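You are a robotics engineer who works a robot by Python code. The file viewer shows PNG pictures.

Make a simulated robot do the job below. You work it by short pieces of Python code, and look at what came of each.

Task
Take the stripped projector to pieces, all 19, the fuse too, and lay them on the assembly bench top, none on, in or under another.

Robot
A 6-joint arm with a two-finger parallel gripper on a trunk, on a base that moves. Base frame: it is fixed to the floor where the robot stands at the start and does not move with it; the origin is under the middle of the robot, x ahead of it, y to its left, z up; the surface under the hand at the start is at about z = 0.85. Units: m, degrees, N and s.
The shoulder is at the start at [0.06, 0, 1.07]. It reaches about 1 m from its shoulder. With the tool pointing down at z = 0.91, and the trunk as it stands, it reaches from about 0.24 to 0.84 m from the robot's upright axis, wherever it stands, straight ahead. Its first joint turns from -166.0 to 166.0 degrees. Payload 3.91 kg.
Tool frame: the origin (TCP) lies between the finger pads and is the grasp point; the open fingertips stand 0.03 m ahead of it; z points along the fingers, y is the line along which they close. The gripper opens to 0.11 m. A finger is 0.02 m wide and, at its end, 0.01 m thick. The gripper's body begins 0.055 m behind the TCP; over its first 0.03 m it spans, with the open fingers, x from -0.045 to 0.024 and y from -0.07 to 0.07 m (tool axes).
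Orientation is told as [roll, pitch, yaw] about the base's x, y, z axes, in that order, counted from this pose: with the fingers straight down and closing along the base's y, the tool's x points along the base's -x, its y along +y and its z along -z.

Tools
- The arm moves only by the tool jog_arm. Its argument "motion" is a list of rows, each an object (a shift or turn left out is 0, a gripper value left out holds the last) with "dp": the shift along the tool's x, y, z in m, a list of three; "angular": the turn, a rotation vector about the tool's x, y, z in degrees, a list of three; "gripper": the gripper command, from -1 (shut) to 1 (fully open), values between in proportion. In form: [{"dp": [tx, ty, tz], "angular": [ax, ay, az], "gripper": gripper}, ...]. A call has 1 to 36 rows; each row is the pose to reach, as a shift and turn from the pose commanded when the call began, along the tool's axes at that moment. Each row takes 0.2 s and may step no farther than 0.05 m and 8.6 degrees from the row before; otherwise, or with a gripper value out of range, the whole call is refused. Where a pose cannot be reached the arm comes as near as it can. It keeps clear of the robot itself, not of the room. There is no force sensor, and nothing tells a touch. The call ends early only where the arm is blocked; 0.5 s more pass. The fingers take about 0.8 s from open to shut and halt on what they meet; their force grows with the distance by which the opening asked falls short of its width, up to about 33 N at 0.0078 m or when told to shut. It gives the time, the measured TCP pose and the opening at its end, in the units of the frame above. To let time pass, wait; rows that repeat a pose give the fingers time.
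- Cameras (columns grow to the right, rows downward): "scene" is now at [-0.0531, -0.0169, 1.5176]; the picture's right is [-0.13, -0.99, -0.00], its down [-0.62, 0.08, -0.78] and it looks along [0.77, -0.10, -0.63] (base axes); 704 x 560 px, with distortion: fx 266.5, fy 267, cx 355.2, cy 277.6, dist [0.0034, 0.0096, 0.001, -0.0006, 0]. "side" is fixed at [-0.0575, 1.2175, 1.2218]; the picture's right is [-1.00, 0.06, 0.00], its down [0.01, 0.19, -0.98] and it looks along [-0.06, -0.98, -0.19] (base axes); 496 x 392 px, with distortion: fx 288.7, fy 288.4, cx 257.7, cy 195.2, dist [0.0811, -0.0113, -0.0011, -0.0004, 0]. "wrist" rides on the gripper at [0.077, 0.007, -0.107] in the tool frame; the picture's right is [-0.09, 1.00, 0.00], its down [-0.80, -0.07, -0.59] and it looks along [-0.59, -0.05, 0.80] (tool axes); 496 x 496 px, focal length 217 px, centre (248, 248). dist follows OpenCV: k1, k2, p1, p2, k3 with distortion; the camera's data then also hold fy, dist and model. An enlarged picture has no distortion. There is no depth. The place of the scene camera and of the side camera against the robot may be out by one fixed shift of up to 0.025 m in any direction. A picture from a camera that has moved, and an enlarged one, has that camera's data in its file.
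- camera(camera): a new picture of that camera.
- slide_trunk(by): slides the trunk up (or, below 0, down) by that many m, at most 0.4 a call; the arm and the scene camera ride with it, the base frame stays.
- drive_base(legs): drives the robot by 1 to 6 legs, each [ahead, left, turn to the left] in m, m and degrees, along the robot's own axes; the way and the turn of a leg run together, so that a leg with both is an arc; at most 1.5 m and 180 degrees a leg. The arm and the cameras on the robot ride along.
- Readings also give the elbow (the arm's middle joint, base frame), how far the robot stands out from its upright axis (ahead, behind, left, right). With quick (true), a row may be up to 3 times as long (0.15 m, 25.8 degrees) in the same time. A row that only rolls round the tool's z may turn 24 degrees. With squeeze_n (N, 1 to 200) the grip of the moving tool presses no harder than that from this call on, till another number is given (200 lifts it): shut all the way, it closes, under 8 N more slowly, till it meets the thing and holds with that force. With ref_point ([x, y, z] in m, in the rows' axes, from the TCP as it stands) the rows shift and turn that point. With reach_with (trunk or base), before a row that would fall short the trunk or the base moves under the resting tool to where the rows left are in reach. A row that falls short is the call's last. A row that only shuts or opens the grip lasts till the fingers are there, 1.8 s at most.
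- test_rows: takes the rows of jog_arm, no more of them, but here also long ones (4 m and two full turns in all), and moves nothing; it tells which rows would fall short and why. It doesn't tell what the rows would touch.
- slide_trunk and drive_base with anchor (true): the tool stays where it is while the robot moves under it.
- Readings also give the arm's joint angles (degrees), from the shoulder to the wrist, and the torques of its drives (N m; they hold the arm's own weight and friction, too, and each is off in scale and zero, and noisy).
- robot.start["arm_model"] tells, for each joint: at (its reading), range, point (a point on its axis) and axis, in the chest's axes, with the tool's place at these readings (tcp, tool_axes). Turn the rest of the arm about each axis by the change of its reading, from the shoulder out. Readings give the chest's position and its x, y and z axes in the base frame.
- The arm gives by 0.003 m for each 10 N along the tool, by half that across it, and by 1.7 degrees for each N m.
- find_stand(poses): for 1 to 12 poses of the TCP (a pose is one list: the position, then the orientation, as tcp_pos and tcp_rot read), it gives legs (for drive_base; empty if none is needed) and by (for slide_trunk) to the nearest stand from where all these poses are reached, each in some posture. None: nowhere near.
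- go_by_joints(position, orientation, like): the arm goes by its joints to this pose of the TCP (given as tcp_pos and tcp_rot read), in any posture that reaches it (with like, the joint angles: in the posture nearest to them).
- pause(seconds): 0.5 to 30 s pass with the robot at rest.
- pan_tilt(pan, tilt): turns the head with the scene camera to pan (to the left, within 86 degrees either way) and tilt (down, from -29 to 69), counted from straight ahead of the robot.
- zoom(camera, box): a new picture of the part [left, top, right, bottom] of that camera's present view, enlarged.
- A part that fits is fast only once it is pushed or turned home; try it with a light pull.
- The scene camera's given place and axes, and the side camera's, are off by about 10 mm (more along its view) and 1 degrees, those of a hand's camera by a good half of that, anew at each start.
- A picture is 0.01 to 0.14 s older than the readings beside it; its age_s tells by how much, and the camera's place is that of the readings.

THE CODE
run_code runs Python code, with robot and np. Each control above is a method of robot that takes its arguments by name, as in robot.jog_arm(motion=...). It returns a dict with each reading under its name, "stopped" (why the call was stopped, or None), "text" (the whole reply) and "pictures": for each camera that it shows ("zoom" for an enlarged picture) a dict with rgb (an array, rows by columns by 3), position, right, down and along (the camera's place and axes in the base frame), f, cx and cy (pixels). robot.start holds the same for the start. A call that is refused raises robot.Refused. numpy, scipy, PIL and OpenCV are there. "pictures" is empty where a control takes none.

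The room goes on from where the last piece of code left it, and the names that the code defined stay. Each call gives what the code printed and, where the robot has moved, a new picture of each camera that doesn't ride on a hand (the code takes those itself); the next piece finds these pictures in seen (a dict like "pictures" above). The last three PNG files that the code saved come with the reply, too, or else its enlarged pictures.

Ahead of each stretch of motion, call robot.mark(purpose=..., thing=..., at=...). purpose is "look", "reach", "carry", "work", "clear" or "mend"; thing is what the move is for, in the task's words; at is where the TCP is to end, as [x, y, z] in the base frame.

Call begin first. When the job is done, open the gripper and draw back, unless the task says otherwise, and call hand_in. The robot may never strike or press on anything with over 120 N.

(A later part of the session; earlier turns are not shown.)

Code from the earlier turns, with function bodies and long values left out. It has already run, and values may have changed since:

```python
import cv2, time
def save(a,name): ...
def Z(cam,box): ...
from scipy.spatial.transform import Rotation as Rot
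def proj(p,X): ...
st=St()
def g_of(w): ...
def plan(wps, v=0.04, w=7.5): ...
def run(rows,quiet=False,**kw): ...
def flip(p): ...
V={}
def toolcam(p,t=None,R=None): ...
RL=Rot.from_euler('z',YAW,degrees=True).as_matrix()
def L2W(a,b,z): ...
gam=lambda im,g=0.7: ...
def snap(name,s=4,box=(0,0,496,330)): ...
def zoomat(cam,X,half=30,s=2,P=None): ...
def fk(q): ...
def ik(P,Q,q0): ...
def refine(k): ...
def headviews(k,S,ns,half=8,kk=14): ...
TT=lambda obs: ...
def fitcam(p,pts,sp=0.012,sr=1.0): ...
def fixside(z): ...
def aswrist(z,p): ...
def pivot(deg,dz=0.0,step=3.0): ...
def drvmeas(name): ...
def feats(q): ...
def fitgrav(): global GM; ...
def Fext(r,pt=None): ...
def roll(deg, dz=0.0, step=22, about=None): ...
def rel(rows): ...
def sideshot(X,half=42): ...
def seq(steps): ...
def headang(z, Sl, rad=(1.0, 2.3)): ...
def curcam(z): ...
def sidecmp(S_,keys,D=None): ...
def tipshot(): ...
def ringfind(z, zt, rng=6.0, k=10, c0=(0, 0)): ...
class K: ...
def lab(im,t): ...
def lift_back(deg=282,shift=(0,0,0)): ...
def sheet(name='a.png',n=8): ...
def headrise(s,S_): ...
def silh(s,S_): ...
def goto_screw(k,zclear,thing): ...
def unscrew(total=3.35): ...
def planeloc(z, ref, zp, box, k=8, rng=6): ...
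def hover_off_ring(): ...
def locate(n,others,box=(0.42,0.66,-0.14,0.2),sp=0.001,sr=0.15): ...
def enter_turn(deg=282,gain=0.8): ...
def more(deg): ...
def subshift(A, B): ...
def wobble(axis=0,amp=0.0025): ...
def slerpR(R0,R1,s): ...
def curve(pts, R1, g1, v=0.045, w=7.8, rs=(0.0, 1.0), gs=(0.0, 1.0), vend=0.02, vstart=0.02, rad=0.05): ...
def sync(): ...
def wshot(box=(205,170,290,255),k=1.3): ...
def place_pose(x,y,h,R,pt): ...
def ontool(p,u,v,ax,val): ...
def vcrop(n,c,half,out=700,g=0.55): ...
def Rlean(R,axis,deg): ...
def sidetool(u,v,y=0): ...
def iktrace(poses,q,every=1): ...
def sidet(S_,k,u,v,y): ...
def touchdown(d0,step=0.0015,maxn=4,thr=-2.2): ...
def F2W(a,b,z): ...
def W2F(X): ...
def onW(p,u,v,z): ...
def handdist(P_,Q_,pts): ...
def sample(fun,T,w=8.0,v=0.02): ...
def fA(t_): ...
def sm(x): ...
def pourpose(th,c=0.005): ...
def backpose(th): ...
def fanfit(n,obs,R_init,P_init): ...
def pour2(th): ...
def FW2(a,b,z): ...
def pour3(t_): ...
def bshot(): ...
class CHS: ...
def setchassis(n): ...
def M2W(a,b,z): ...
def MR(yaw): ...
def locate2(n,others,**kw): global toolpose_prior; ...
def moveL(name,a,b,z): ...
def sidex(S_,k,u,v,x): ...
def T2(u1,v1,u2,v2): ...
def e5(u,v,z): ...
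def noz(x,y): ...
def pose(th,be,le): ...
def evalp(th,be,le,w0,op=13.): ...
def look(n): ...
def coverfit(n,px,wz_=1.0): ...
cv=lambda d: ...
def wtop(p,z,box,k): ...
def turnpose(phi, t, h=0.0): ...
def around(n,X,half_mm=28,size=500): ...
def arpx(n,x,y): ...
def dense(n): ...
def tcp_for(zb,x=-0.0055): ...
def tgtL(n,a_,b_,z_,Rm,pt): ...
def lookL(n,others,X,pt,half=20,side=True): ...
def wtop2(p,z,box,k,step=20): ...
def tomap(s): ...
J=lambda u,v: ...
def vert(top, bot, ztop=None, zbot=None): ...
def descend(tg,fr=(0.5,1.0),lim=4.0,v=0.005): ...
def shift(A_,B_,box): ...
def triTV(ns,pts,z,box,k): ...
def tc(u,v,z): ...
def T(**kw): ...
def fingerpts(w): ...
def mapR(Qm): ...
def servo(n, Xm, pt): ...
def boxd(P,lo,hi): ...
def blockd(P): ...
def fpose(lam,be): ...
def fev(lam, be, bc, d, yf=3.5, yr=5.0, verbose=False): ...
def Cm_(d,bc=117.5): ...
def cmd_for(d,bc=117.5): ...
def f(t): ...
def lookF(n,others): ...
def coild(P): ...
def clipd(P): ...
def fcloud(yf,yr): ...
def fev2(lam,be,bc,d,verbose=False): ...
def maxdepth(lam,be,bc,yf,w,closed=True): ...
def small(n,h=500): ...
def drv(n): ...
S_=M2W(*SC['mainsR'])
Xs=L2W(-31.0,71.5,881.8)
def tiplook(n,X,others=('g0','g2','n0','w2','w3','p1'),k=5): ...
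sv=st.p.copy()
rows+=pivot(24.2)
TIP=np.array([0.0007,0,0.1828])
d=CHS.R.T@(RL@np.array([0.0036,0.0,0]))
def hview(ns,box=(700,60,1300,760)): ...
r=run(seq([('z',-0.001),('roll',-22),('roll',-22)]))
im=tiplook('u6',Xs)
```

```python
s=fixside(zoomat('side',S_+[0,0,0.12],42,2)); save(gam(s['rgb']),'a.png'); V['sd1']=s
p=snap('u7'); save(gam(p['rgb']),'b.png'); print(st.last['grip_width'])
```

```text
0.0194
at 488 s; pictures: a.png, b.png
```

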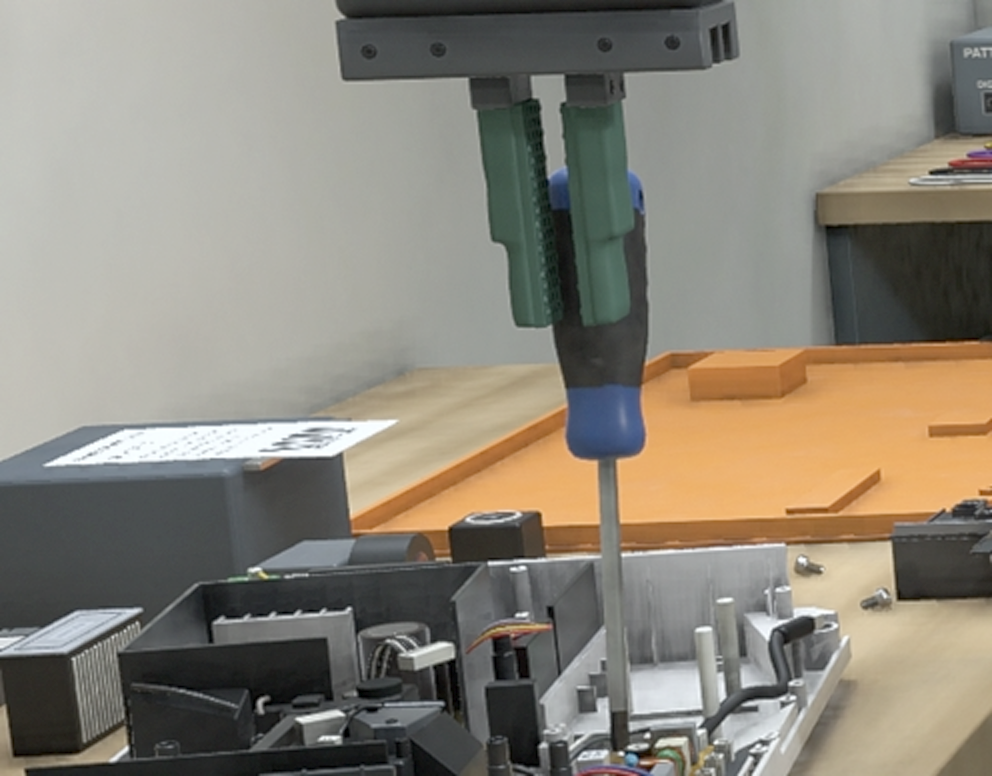

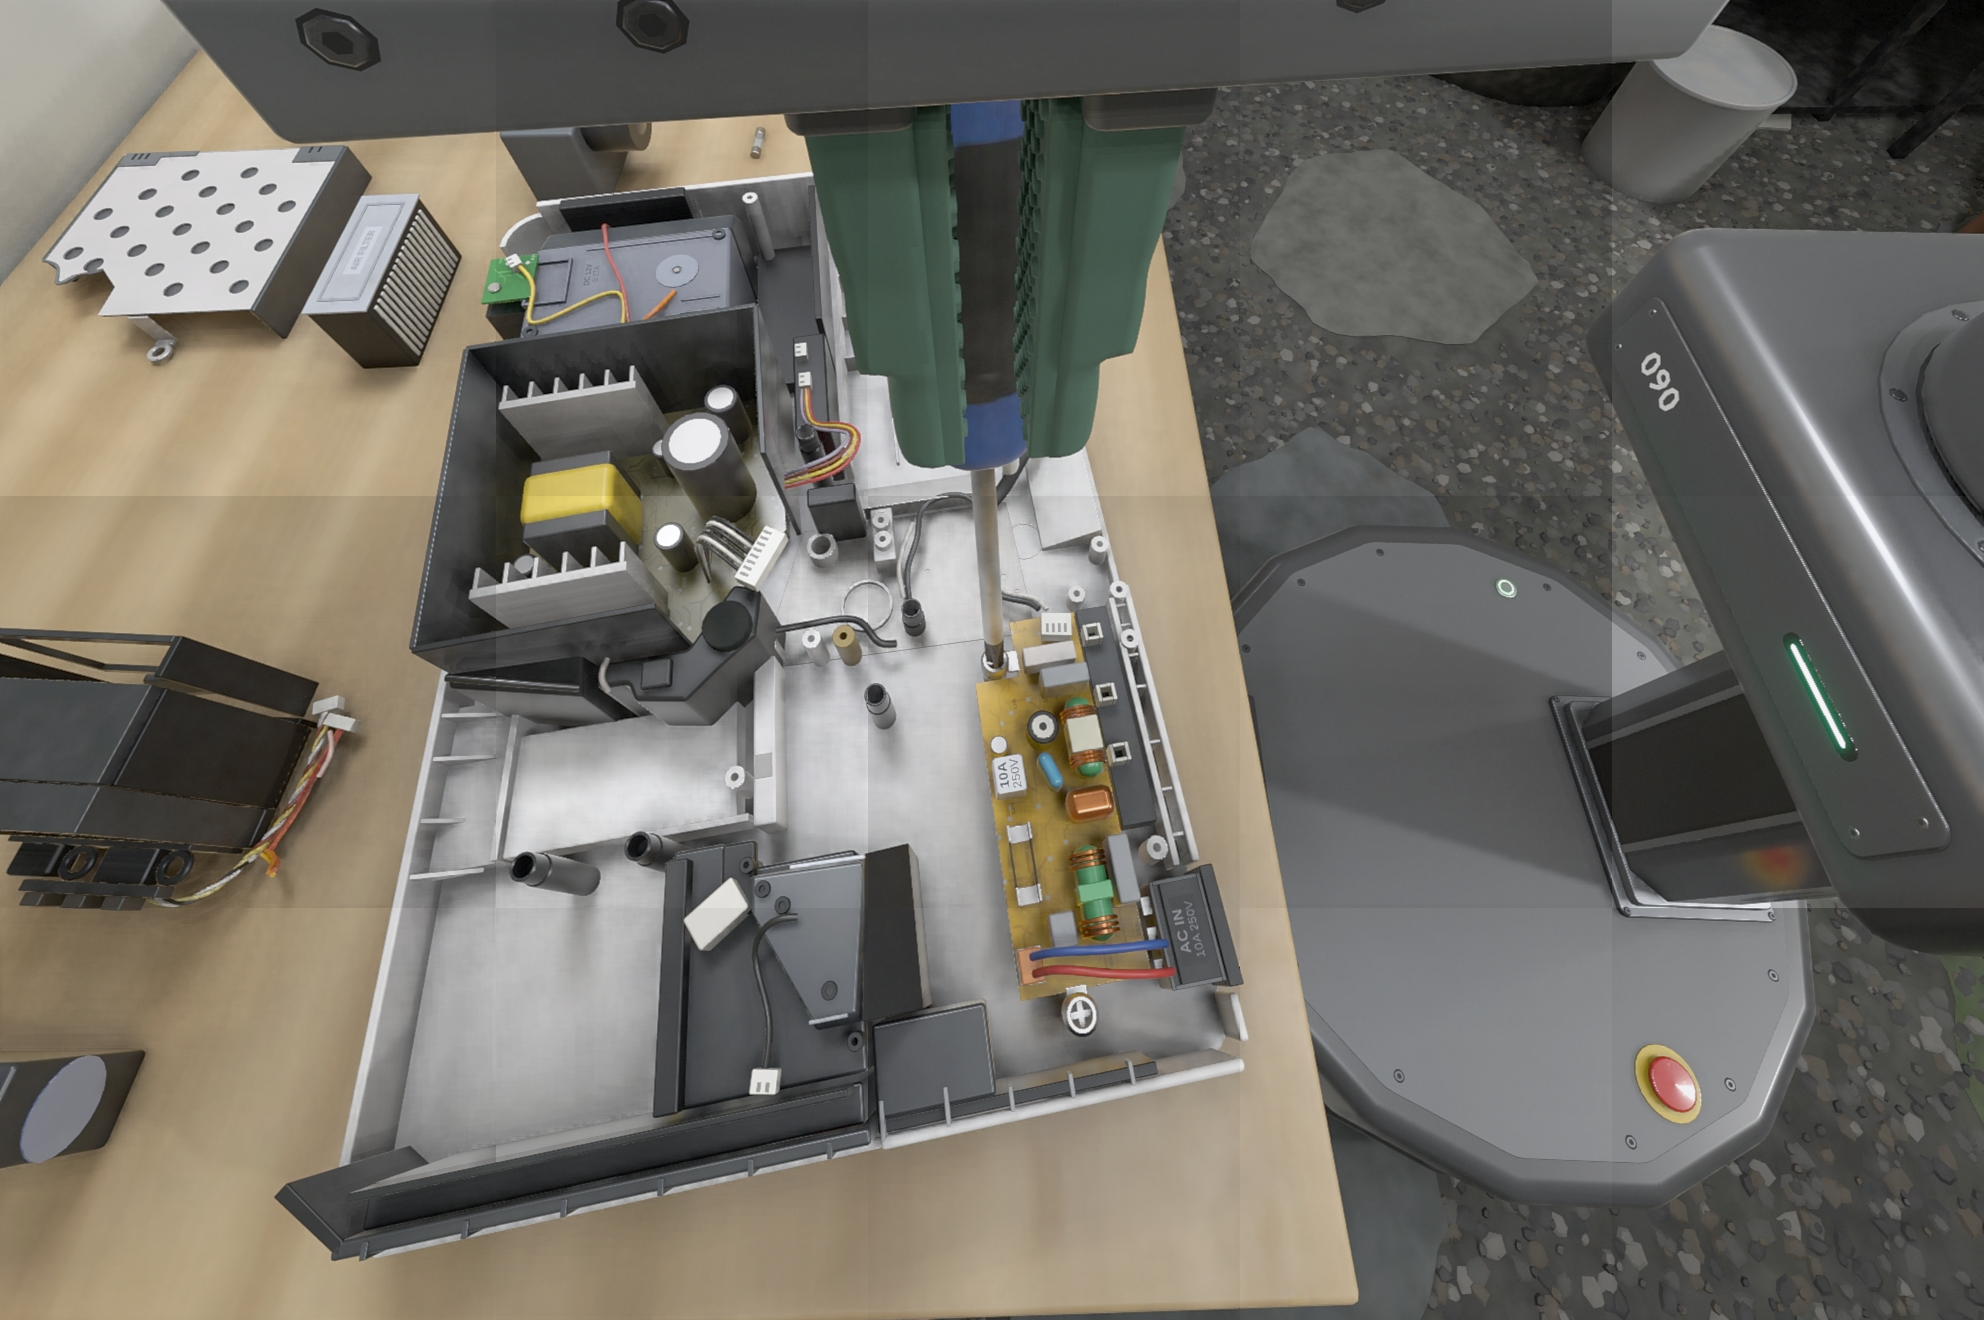

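```python
r=robot.camera(camera='wrist'); print({k:v for k,v in r.items() if k not in('pictures',)})
save(hview(['u6','u7'],(700,60,1300,760)),'b.png')
s=fixside(zoomat('side',S_+[0,0,0.15],20,2)); save(gam(s['rgb']),'a.png'); V['sd2']=s
z=flip(Z('wrist',[248-21,145,248+21,187])); save(gam(cv2.resize(z['rgb'],None,fx=2,fy=2,interpolation=cv2.INTER_CUBIC)),'c.png')
```

```text
{'stopped': None, 'text': 'taken', 'taken': ''}
at 488 s; pictures: b.png, a.png, c.png
```

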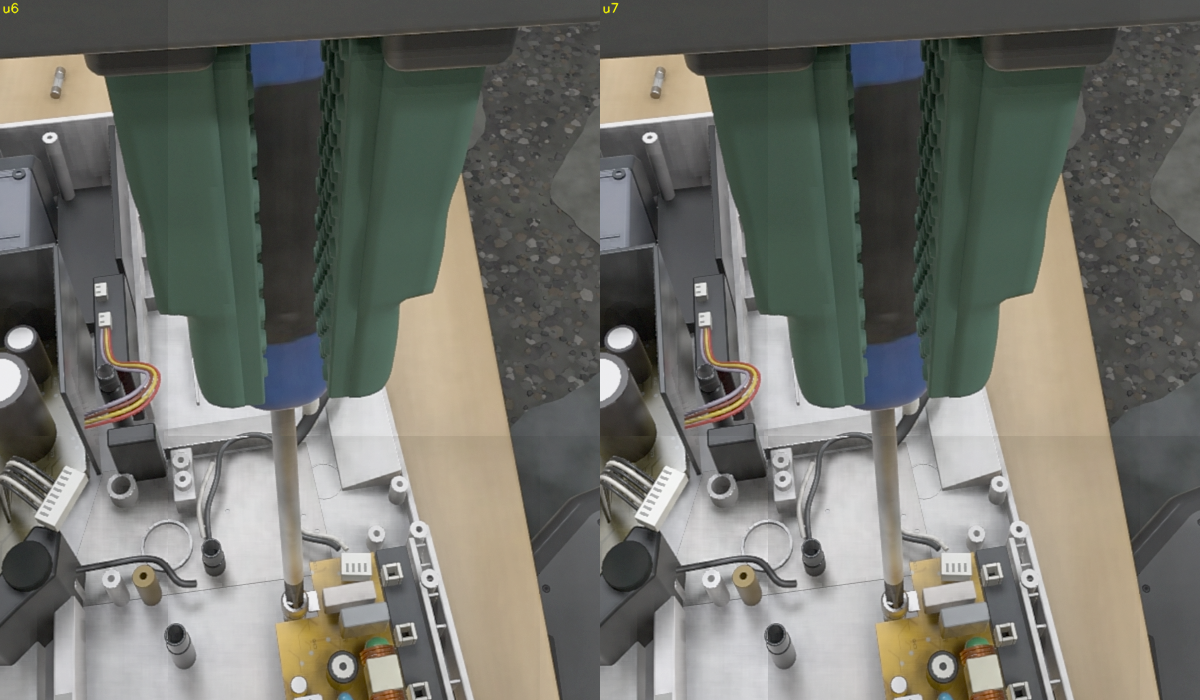

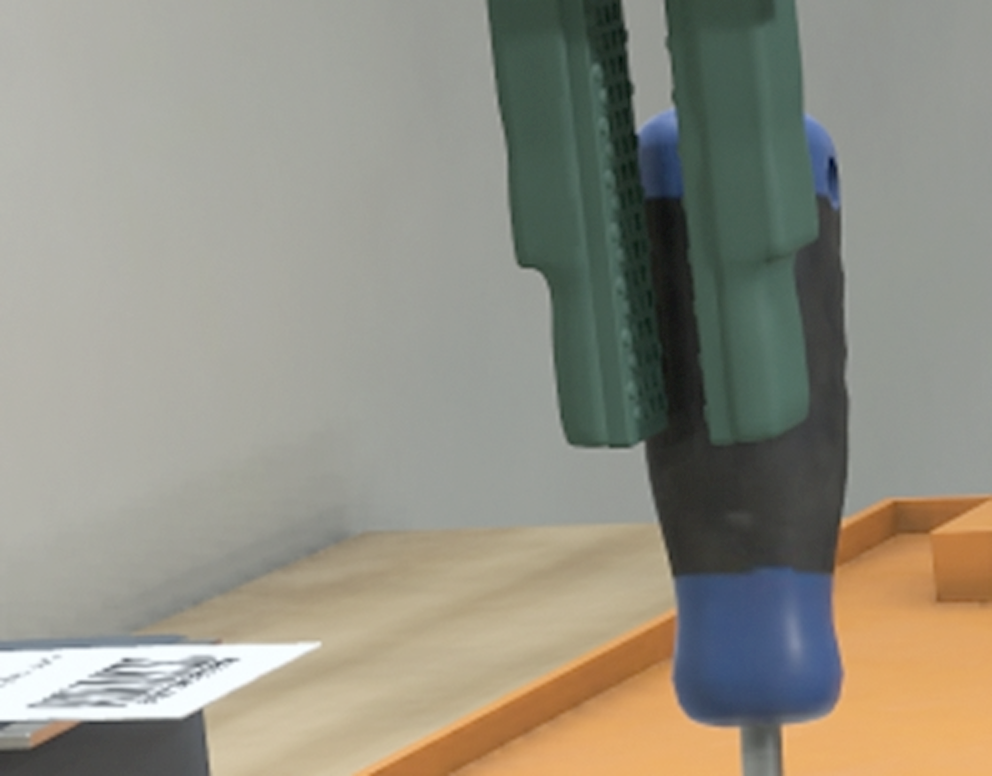

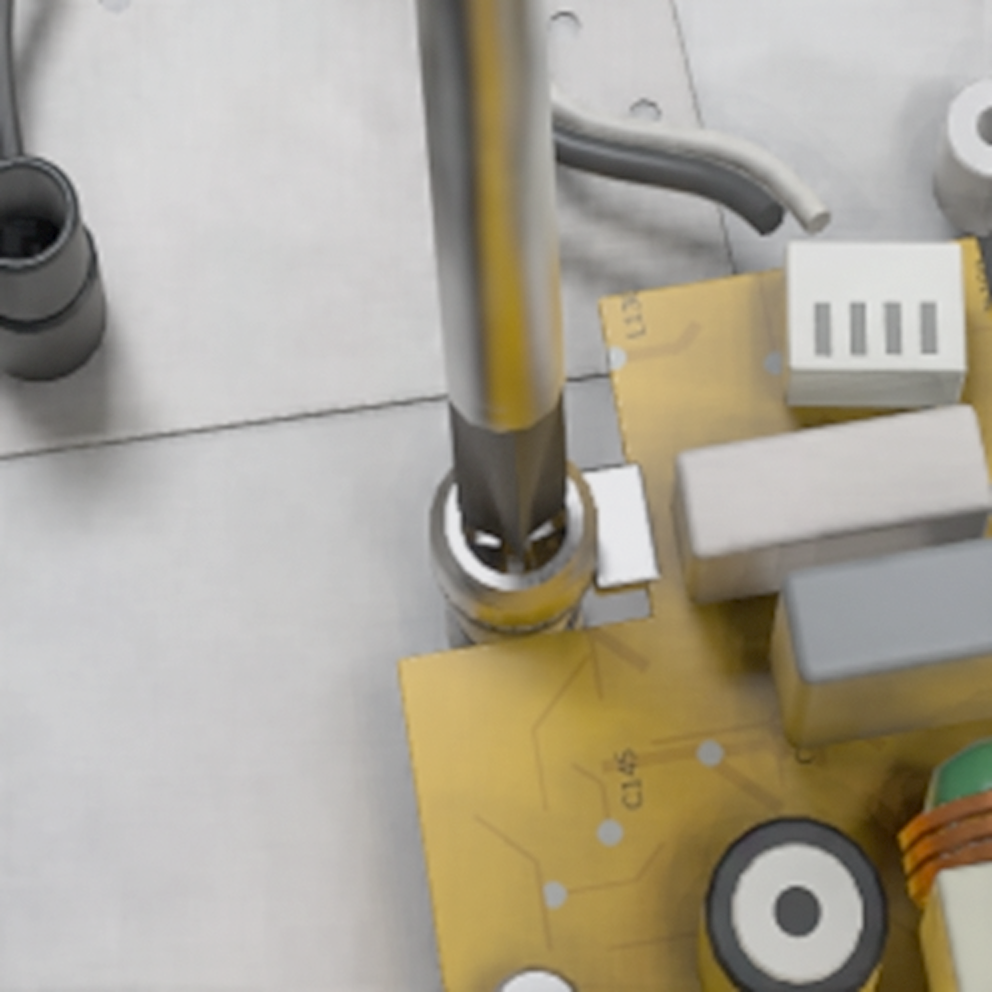

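```python
def drvmodel(tip,ax):
    ax=ax/np.linalg.norm(ax); e1=np.cross(ax,[0,1,0.]); e1/=np.linalg.norm(e1); e2=np.cross(ax,e1); th=np.linspace(0,2*np.pi,40)
    return [tip+ax*L+r_*(np.outer(np.cos(th),e1)+np.outer(np.sin(th),e2)) for L,r_ in((0.009,0.003),(0.05,0.003),(0.088,0.003),(0.092,0.012),(0.111,0.0125),(0.150,0.0162),(0.182,0.0158),(0.1965,0.010))]
def drawdrv(p,rings,box=None,k=1):
    im=gam(p['rgb']).copy()
    for c in rings: cv2.polylines(im,[np.round(proj(p,c)).astype(np.int32)],False,(255,0,0),1)
    if box: im=im[box[1]:box[3],box[0]:box[2]]
    return cv2.resize(im,None,fx=k,fy=k,interpolation=cv2.INTER_CUBIC)
P_,Q_=V['u6']['tool']; tipT=Q_.T@(L2W(-31.2,71.6,879.6)-P_); print('tip in tool',tipT*1000)
ims=[drawdrv(toolcam(V['u5']),drvmodel(np.array([0.0007,0,0.1828]),np.array([0,0,-1.])),(800,0,1200,760))]
for ang in(14,16,18):
    a_=np.array([-np.sin(np.radians(ang)),0.0,-np.cos(np.radians(ang))])
    ims.append(lab(drawdrv(toolcam(V['u7']),drvmodel(tipT,a_),(800,0,1200,760)),str(ang)))
save(np.hstack(ims),'a.png')
ims=[]
Pw,Qw=V['u6']['rawtool']
for ang in(14,16,18):
    a_=np.array([-np.sin(np.radians(ang)),0.0,-np.cos(np.radians(ang))])
    rg=[(Qw@c.T).T+Pw for c in drvmodel(tipT,a_)]
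    for sy in(-1,1): rg.append((Qw@np.array([[-.01,sy*.0045,.03],[.01,sy*.0045,.03],[.01,sy*.0145,.03],[-.01,sy*.0145,.03],[-.01,sy*.0045,.03]]).T).T+Pw)
    ims.append(lab(drawdrv(V['sd1'],rg,(440,100,740,776),1.5),str(ang)))
save(np.hstack(ims),'b.png')
```

```text
tip in tool [  0.037   -1.3986 181.2285]
at 488 s; pictures: a.png, b.png
```

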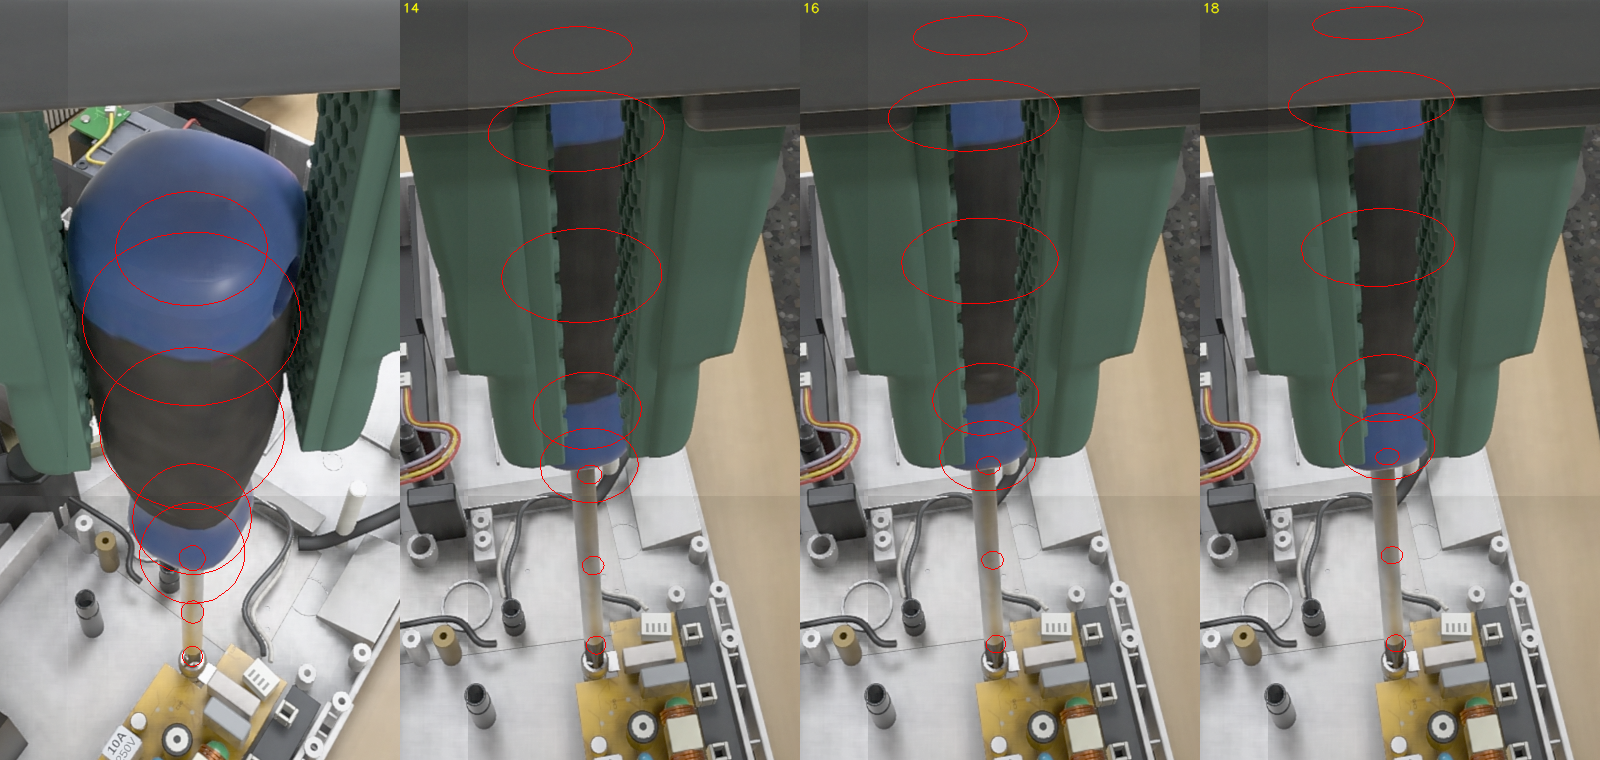

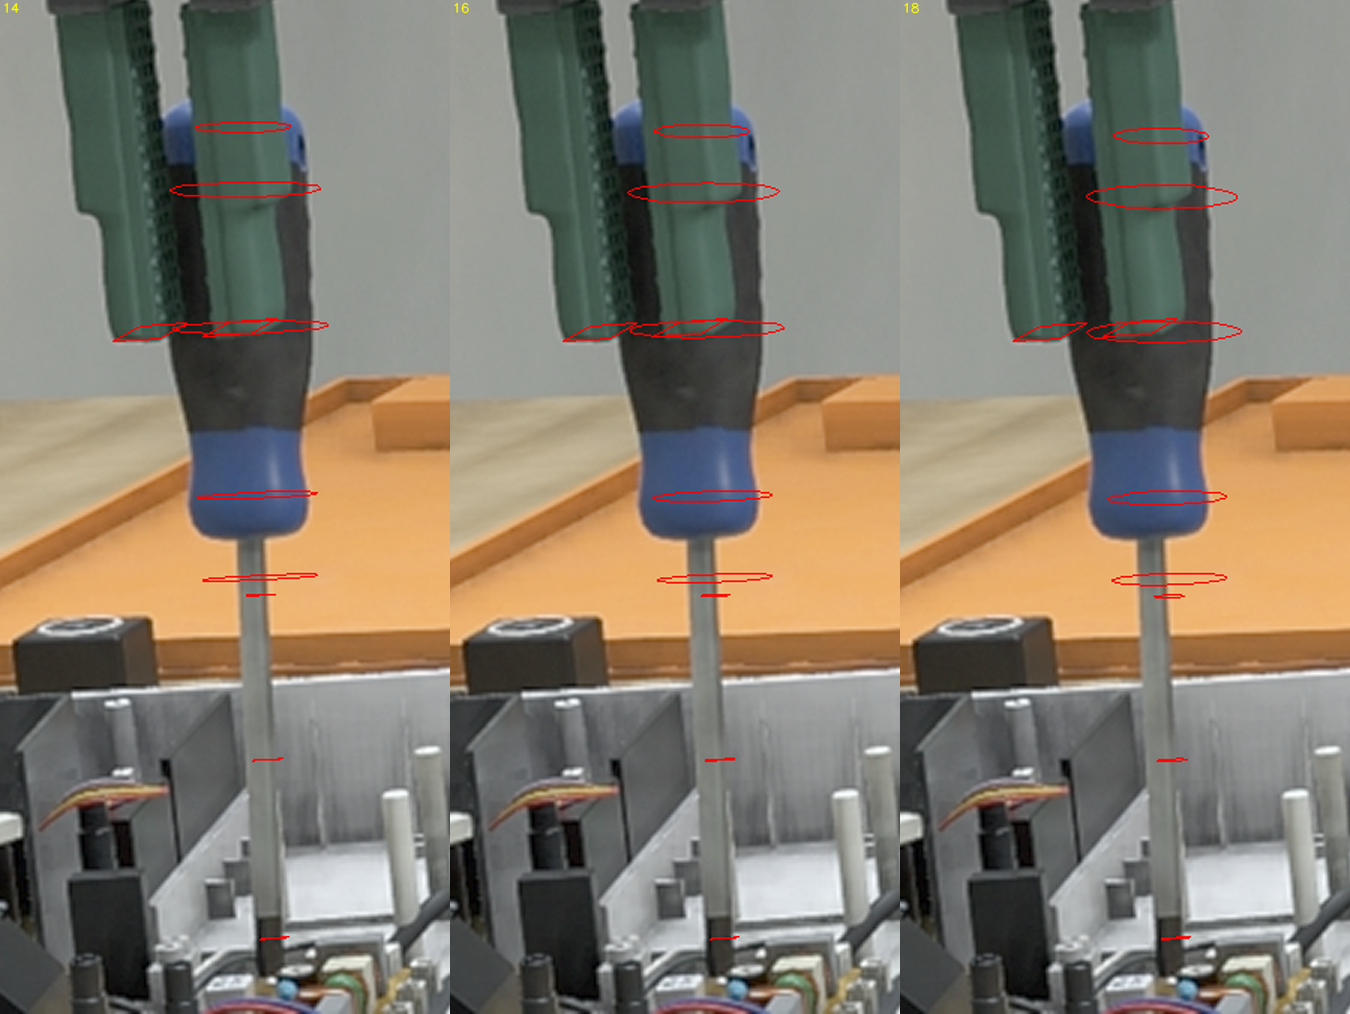

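```python
from scipy.optimize import brentq
def ringv(c,tip,ax,L,r_):
    e1=np.cross(ax,[0,1,0.]); e1/=np.linalg.norm(e1); e2=np.cross(ax,e1); th=np.linspace(0,2*np.pi,90)
    return proj(c,tip+ax*L+r_*(np.outer(np.cos(th),e1)+np.outer(np.sin(th),e2)))[:,1].max()
c5,c7=toolcam(V['u5']),toolcam(V['u7'])
AXF=lambda a_,b_=0:np.array([-np.sin(np.radians(a_)),np.sin(np.radians(b_)),-np.cos(np.radians(a_))])/np.linalg.norm([1,np.sin(np.radians(b_))])
Ls=[]
for v5,v7,r_ in((570,470,0.012),(528,402,0.0125),(360,143,0.016)):
    L=brentq(lambda L:ringv(c5,np.array([0.0007,0,0.1828]),AXF(0),L,r_)-v5,0.05,0.21); Ls.append((L,r_))
    print(round(L,4),brentq(lambda a_:ringv(c7,tipT,AXF(a_),L,r_)-v7,0,30))
def drvmodel(tip,ax):
    ax=ax/np.linalg.norm(ax); e1=np.cross(ax,[0,1,0.]); e1/=np.linalg.norm(e1); e2=np.cross(ax,e1); th=np.linspace(0,2*np.pi,40)
    return [tip+ax*L+r_*(np.outer(np.cos(th),e1)+np.outer(np.sin(th),e2)) for L,r_ in[(0.011,0.003),(0.05,0.003),(0.085,0.003),(0.150,0.0162)]+Ls]
ims=[];ims2=[]
for an in((13,0.5),(13,1.0),(14,1.0)):
    ims.append(lab(drawdrv(c7,drvmodel(tipT,AXF(*an)),(900,60,1100,700),1.5),str(an)))
    rg=[(Qw@c.T).T+Pw for c in drvmodel(tipT,AXF(*an))]
    ims2.append(lab(drawdrv(V['sd1'],rg,(500,136,700,776),1.5),str(an)))
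save(np.hstack(ims+ims2),'a.png')
```

```text
0.1118 10.57841442328056
0.1339 10.691577063031461
0.1932 11.218785454159887
at 488 s; pictures: a.png
```

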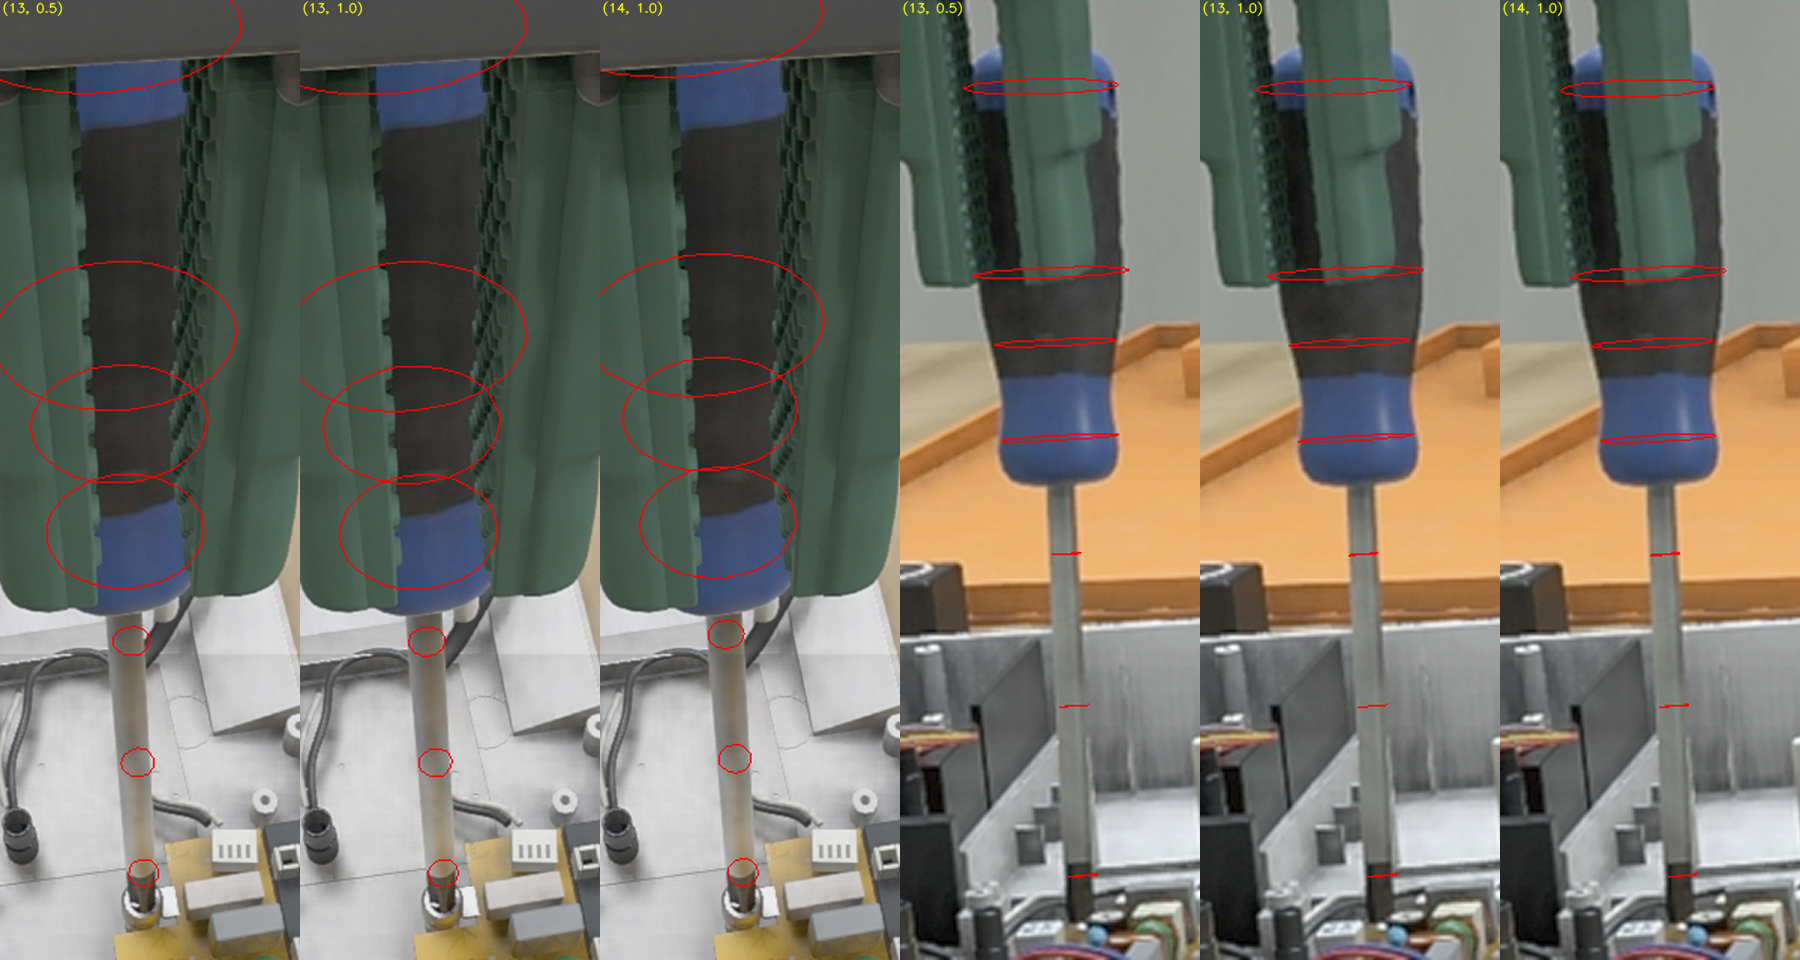

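```python
tipC=st.p+st.R@np.array([0.0,-0.0008,0.1828])     # the tip in commanded coordinates
def about_tip(deg,n,g):
    out=[]
    for i in range(1,n+1):
        Q=st.R@Rot.from_euler('y',deg*i/n,degrees=True).as_matrix(); out.append((tipC-Q@np.array([0.0,-0.0008,0.1828]),Q,g))
    return out
rows=[(st.p.copy(),st.R.copy(),g_of(0.058))]+about_tip(12.0,3,g_of(0.058))
print(st.R.T@(rows[-1][0]-st.p)); print(ik(rows[-1][0],rows[-1][1],np.array(st.last['joint angles'])).round(1))
assert (st.R.T@(rows[-1][0]-st.p))[0]<-0.03
robot.mark(purpose='mend',thing='screwdriver',at=[float(x) for x in rows[-1][0]])
r=run(rows,squeeze_n=9)
p=snap('u8'); locate2('u8',['g0','g2','n0','w2','w3','p1','u6'])
s=fixside(zoomat('side',S_+[0,0,0.12],42,2)); V['sd3']=s
save(np.hstack([gam(V[n]['rgb'][100:776,440:740]) for n in('sd1','sd3')]),'a.png'); save(hview(['t3','u5','u8']),'b.png')
```

```text
[-0.038  0.     0.004]
[-6.6 22.   0.  96.3 13.6 62.4 83.2]
t 490.2 L [ -32.9   33.6 1057.4] pos [0.4622, 0.0279, 1.0574] rot [0.3, 11.9, -82.9] w 0.0577 stop None 
  err mm [ 2.   1.6 -0.8] J [-7.1, 22.1, 0.0, 96.3, 13.4, 62.1, 83.7] T [0.07, -14.02, 0.29, -7.16, -0.71, -0.04, 0.14]
u8 [45, 30, 49, 91, 101, 33, 279] shift [-0.3  0.7  0.5] [ 0.02 -0.04 -0.01] tool L [ -32.2   34.7 1057.2] [  0.22  11.87 -84.38] cmd L [ -35.    32.3 1058.2]
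at 490 s; pictures: scene, side, a.png, b.png
```

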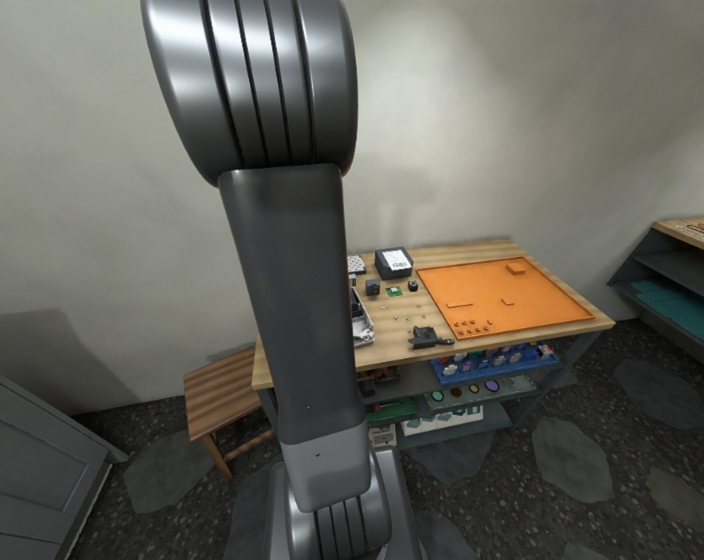

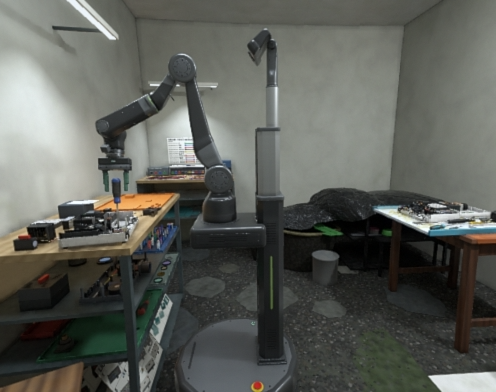

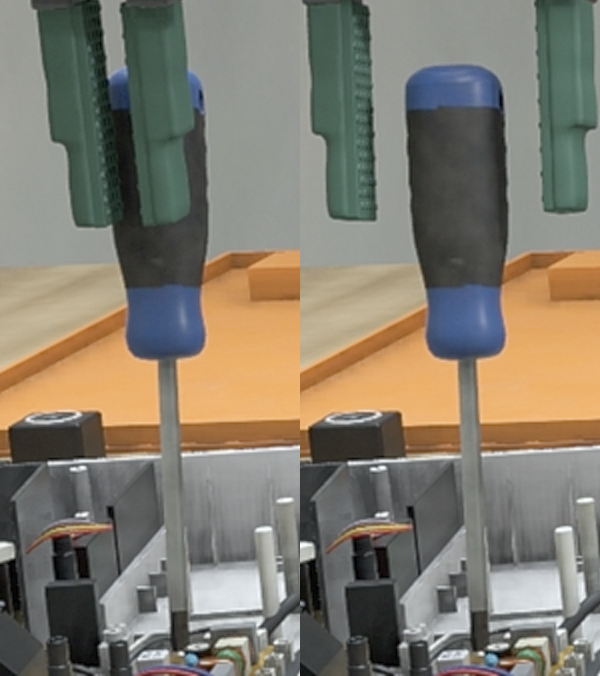

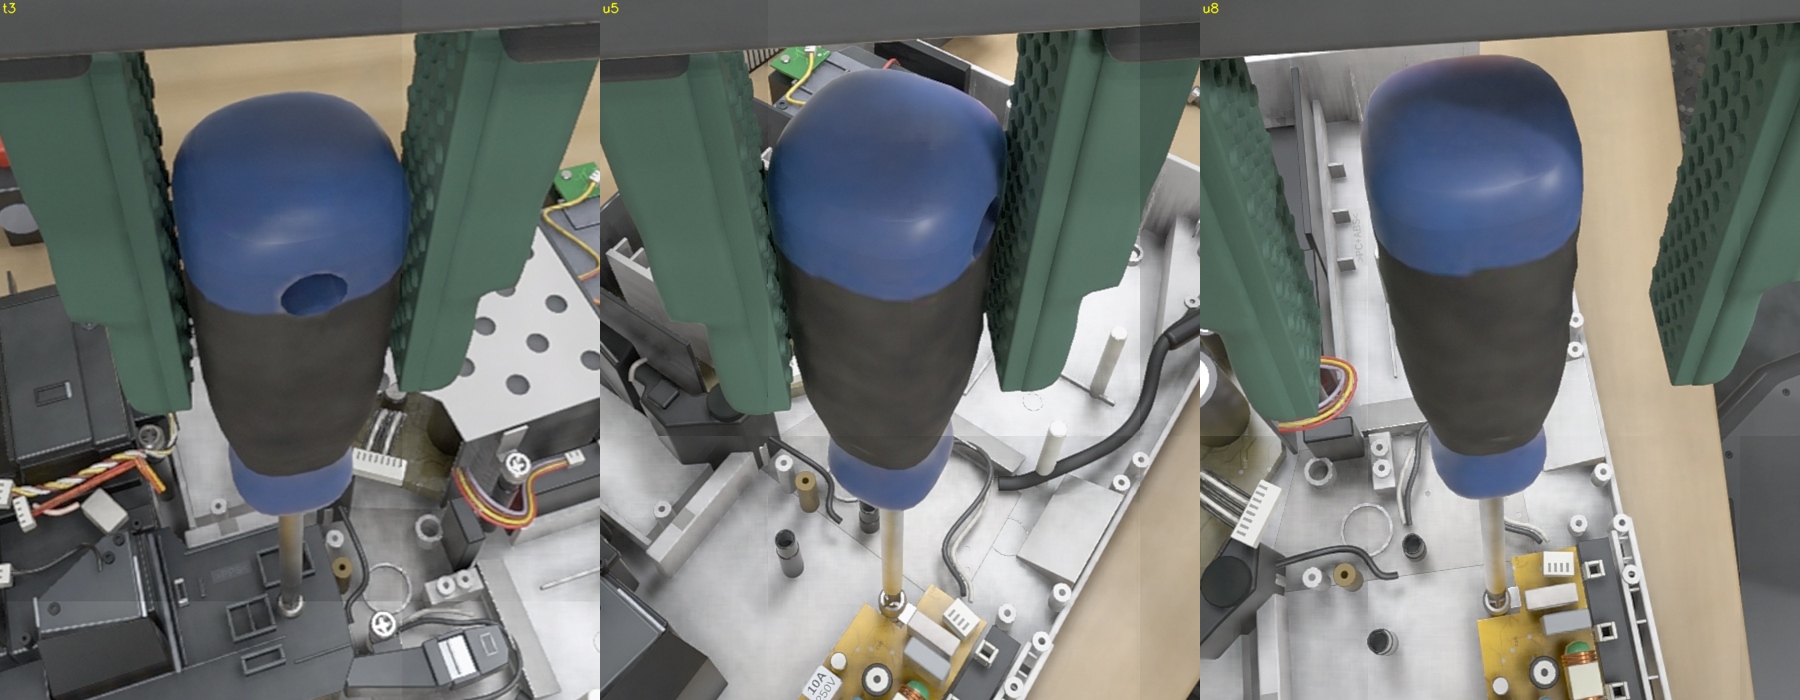

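```python
from scipy.optimize import least_squares
def ring(tip,ax,L,rx,ry):
    e1=np.cross([0,1,0.],-ax); e1/=np.linalg.norm(e1); e2=np.cross(-ax,e1); th=np.linspace(0,2*np.pi,120)
    return tip+ax*L+rx*np.outer(np.cos(th),e1)+ry*np.outer(np.sin(th),e2)
c3=toolcam(V['t3']); c8=toolcam(V['u8']); k3=1984/V['t3']['rgb'].shape[1]
P_,Q_=V['u8']['tool']; tip8=Q_.T@(L2W(-31.2,71.6,879.4)-P_); top8=Q_.T@(L2W(-31.2,71.6,881.8)-P_); print(tip8*1000,top8*1000)
tip3=np.array([0.0007,0,0.1845]); feats_=[(0.106,0.0118,0.0125,573,557),(0.127,0.0118,0.0125,535,514),(0.187,0.0152,0.0162,375,333)]
for L,rs_,rl_,v3,v8 in feats_:
    a3=brentq(lambda a_:proj(c3,ring(tip3,AXF(a_),L,rs_,rl_))[:,1].max()*k3-v3,-9,9)
    a8=brentq(lambda a_:proj(c8,ring(tip8,AXF(a_),L,rl_,rs_))[:,1].max()-v8,-9,9); print(L,'t3 %.2f u8 %.2f'%(a3,a8))
for L,u3,u8_ in((0.110,991,988.5),(0.192,991,972)):
    b3=brentq(lambda b_:proj(c3,[tip3+AXF(1.5,b_)*L])[0,0]*k3-u3,-9,9); b8=brentq(lambda b_:proj(c8,[tip8+AXF(3,b_)*L])[0,0]-u8_,-9,9); print(L,'lat t3 %.2f u8 %.2f'%(b3,b8))
u,v=proj(c8,[top8])[0]; k=8
im=gam(cv2.warpAffine(V['u8']['rgb'],np.array([[k,0,350-k*u],[0,k,350-k*v]]),(700,700),flags=cv2.INTER_CUBIC)).copy(); cv2.drawMarker(im,(350,350),(0,255,0),0,10); save(im,'a.png')
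```

```text
[ -0.4964  -2.0231 181.5703] [ -0.0029  -2.0139 179.2216]
0.106 t3 1.07 u8 1.91
0.127 t3 0.70 u8 1.69
0.187 t3 0.63 u8 1.91
0.11 lat t3 -0.15 u8 1.08
0.192 lat t3 -0.17 u8 1.11
at 490 s; pictures: a.png
```

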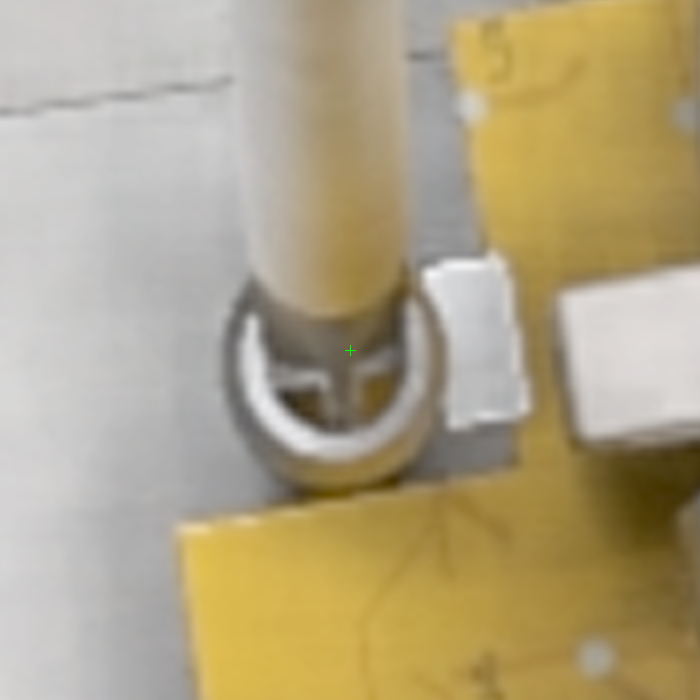

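```python
P1=st.p+st.R@np.array([-0.0048,0.0015,-0.0024]); Q1=st.R@Rot.from_rotvec(np.radians([0.93,1.5,0])).as_matrix()
q=ik(P1,Q1,np.array(st.last['joint angles'])); tot=163.5-q[6]; print(q.round(1),tot)
Rz=lambda d:Rot.from_euler('z',d,degrees=True).as_matrix()
cum=[8.0,8+23.5,8+47,tot-3,tot]; assert tot-3-55<=23.8
rows=[(P1,Q1@Rz(c_),st.g) for c_ in cum]; rows.append((P1,rows[-1][1],-1.0))
print(ik(P1,rows[-1][1],q+[0,0,0,0,0,0,tot]).round(1))
robot.mark(purpose='mend',thing='screwdriver',at=[float(x) for x in P1])
r=run(rows,squeeze_n=200); TIP=np.array([0.0007,0,0.1845]); print(Fext(r,TIP))
im=tiplook('u9',L2W(-31.0,71.6,881.8),others=('g0','g2','n0','w2','w3','p1','u6','u8')); save(im,'a.png'); save(hview(['t3','u8','u9']),'b.png')
```

```text
[-5.1 22.7  0.  95.1 15.  64.4 81.2] 82.278883021203
Traceback (most recent call last):
  File "code289", line 4, in <module>
    cum=[8.0,8+23.5,8+47,tot-3,tot]; assert tot-3-55<=23.8
                                            ^^^^^^^^^^^^^^
AssertionError
at 490 s; pictures: none, as the robot has not moved
```

```python
cum=[8.0,31.7,55.4,79.1,tot]
rows=[(P1,Q1@Rz(c_),st.g) for c_ in cum]; rows.append((P1,rows[-1][1],-1.0))
print(ik(P1,rows[-1][1],q+[0,0,0,0,0,0,tot]).round(1))
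robot.mark(purpose='mend',thing='screwdriver',at=[float(x) for x in P1])
r=run(rows,squeeze_n=200); TIP=np.array([0.0007,0,0.1845]); print(Fext(r,TIP))
im=tiplook('u9',L2W(-31.0,71.6,881.8),others=('g0','g2','n0','w2','w3','p1','u6','u8')); save(im,'a.png'); save(hview(['t3','u8','u9']),'b.png')
```

```text
[ -5.1  22.7   0.   95.1  15.   64.4 163.5]
t 492.7 L [ -32.9   27.5 1056.9] pos [0.4631, 0.0219, 1.0569] rot [-13.2, 1.0, -165.2] w 0.032 stop None 
  err mm [ 0.7  0.6 -2.6] J [-5.4, 22.8, 0.0, 95.2, 14.7, 64.1, 163.7] T [0.34, -14.71, 0.43, -7.2, -0.71, 0.13, 0.11]
(array([-0.7, -0.7,  1.9]), 0.36)
u9 [68, 42, 41, 48, 35, 14, 29, 54] shift [-0.2  0.1  0.7] [-0.04 -0.    0.08] tool L [ -31.9   27.7 1057.8] [ -13.19    0.9  -166.53] cmd L [ -33.7   27.1 1059.5]
tip in map [-31.6  70.  878.2]
at 493 s; pictures: scene, side, a.png, b.png
```

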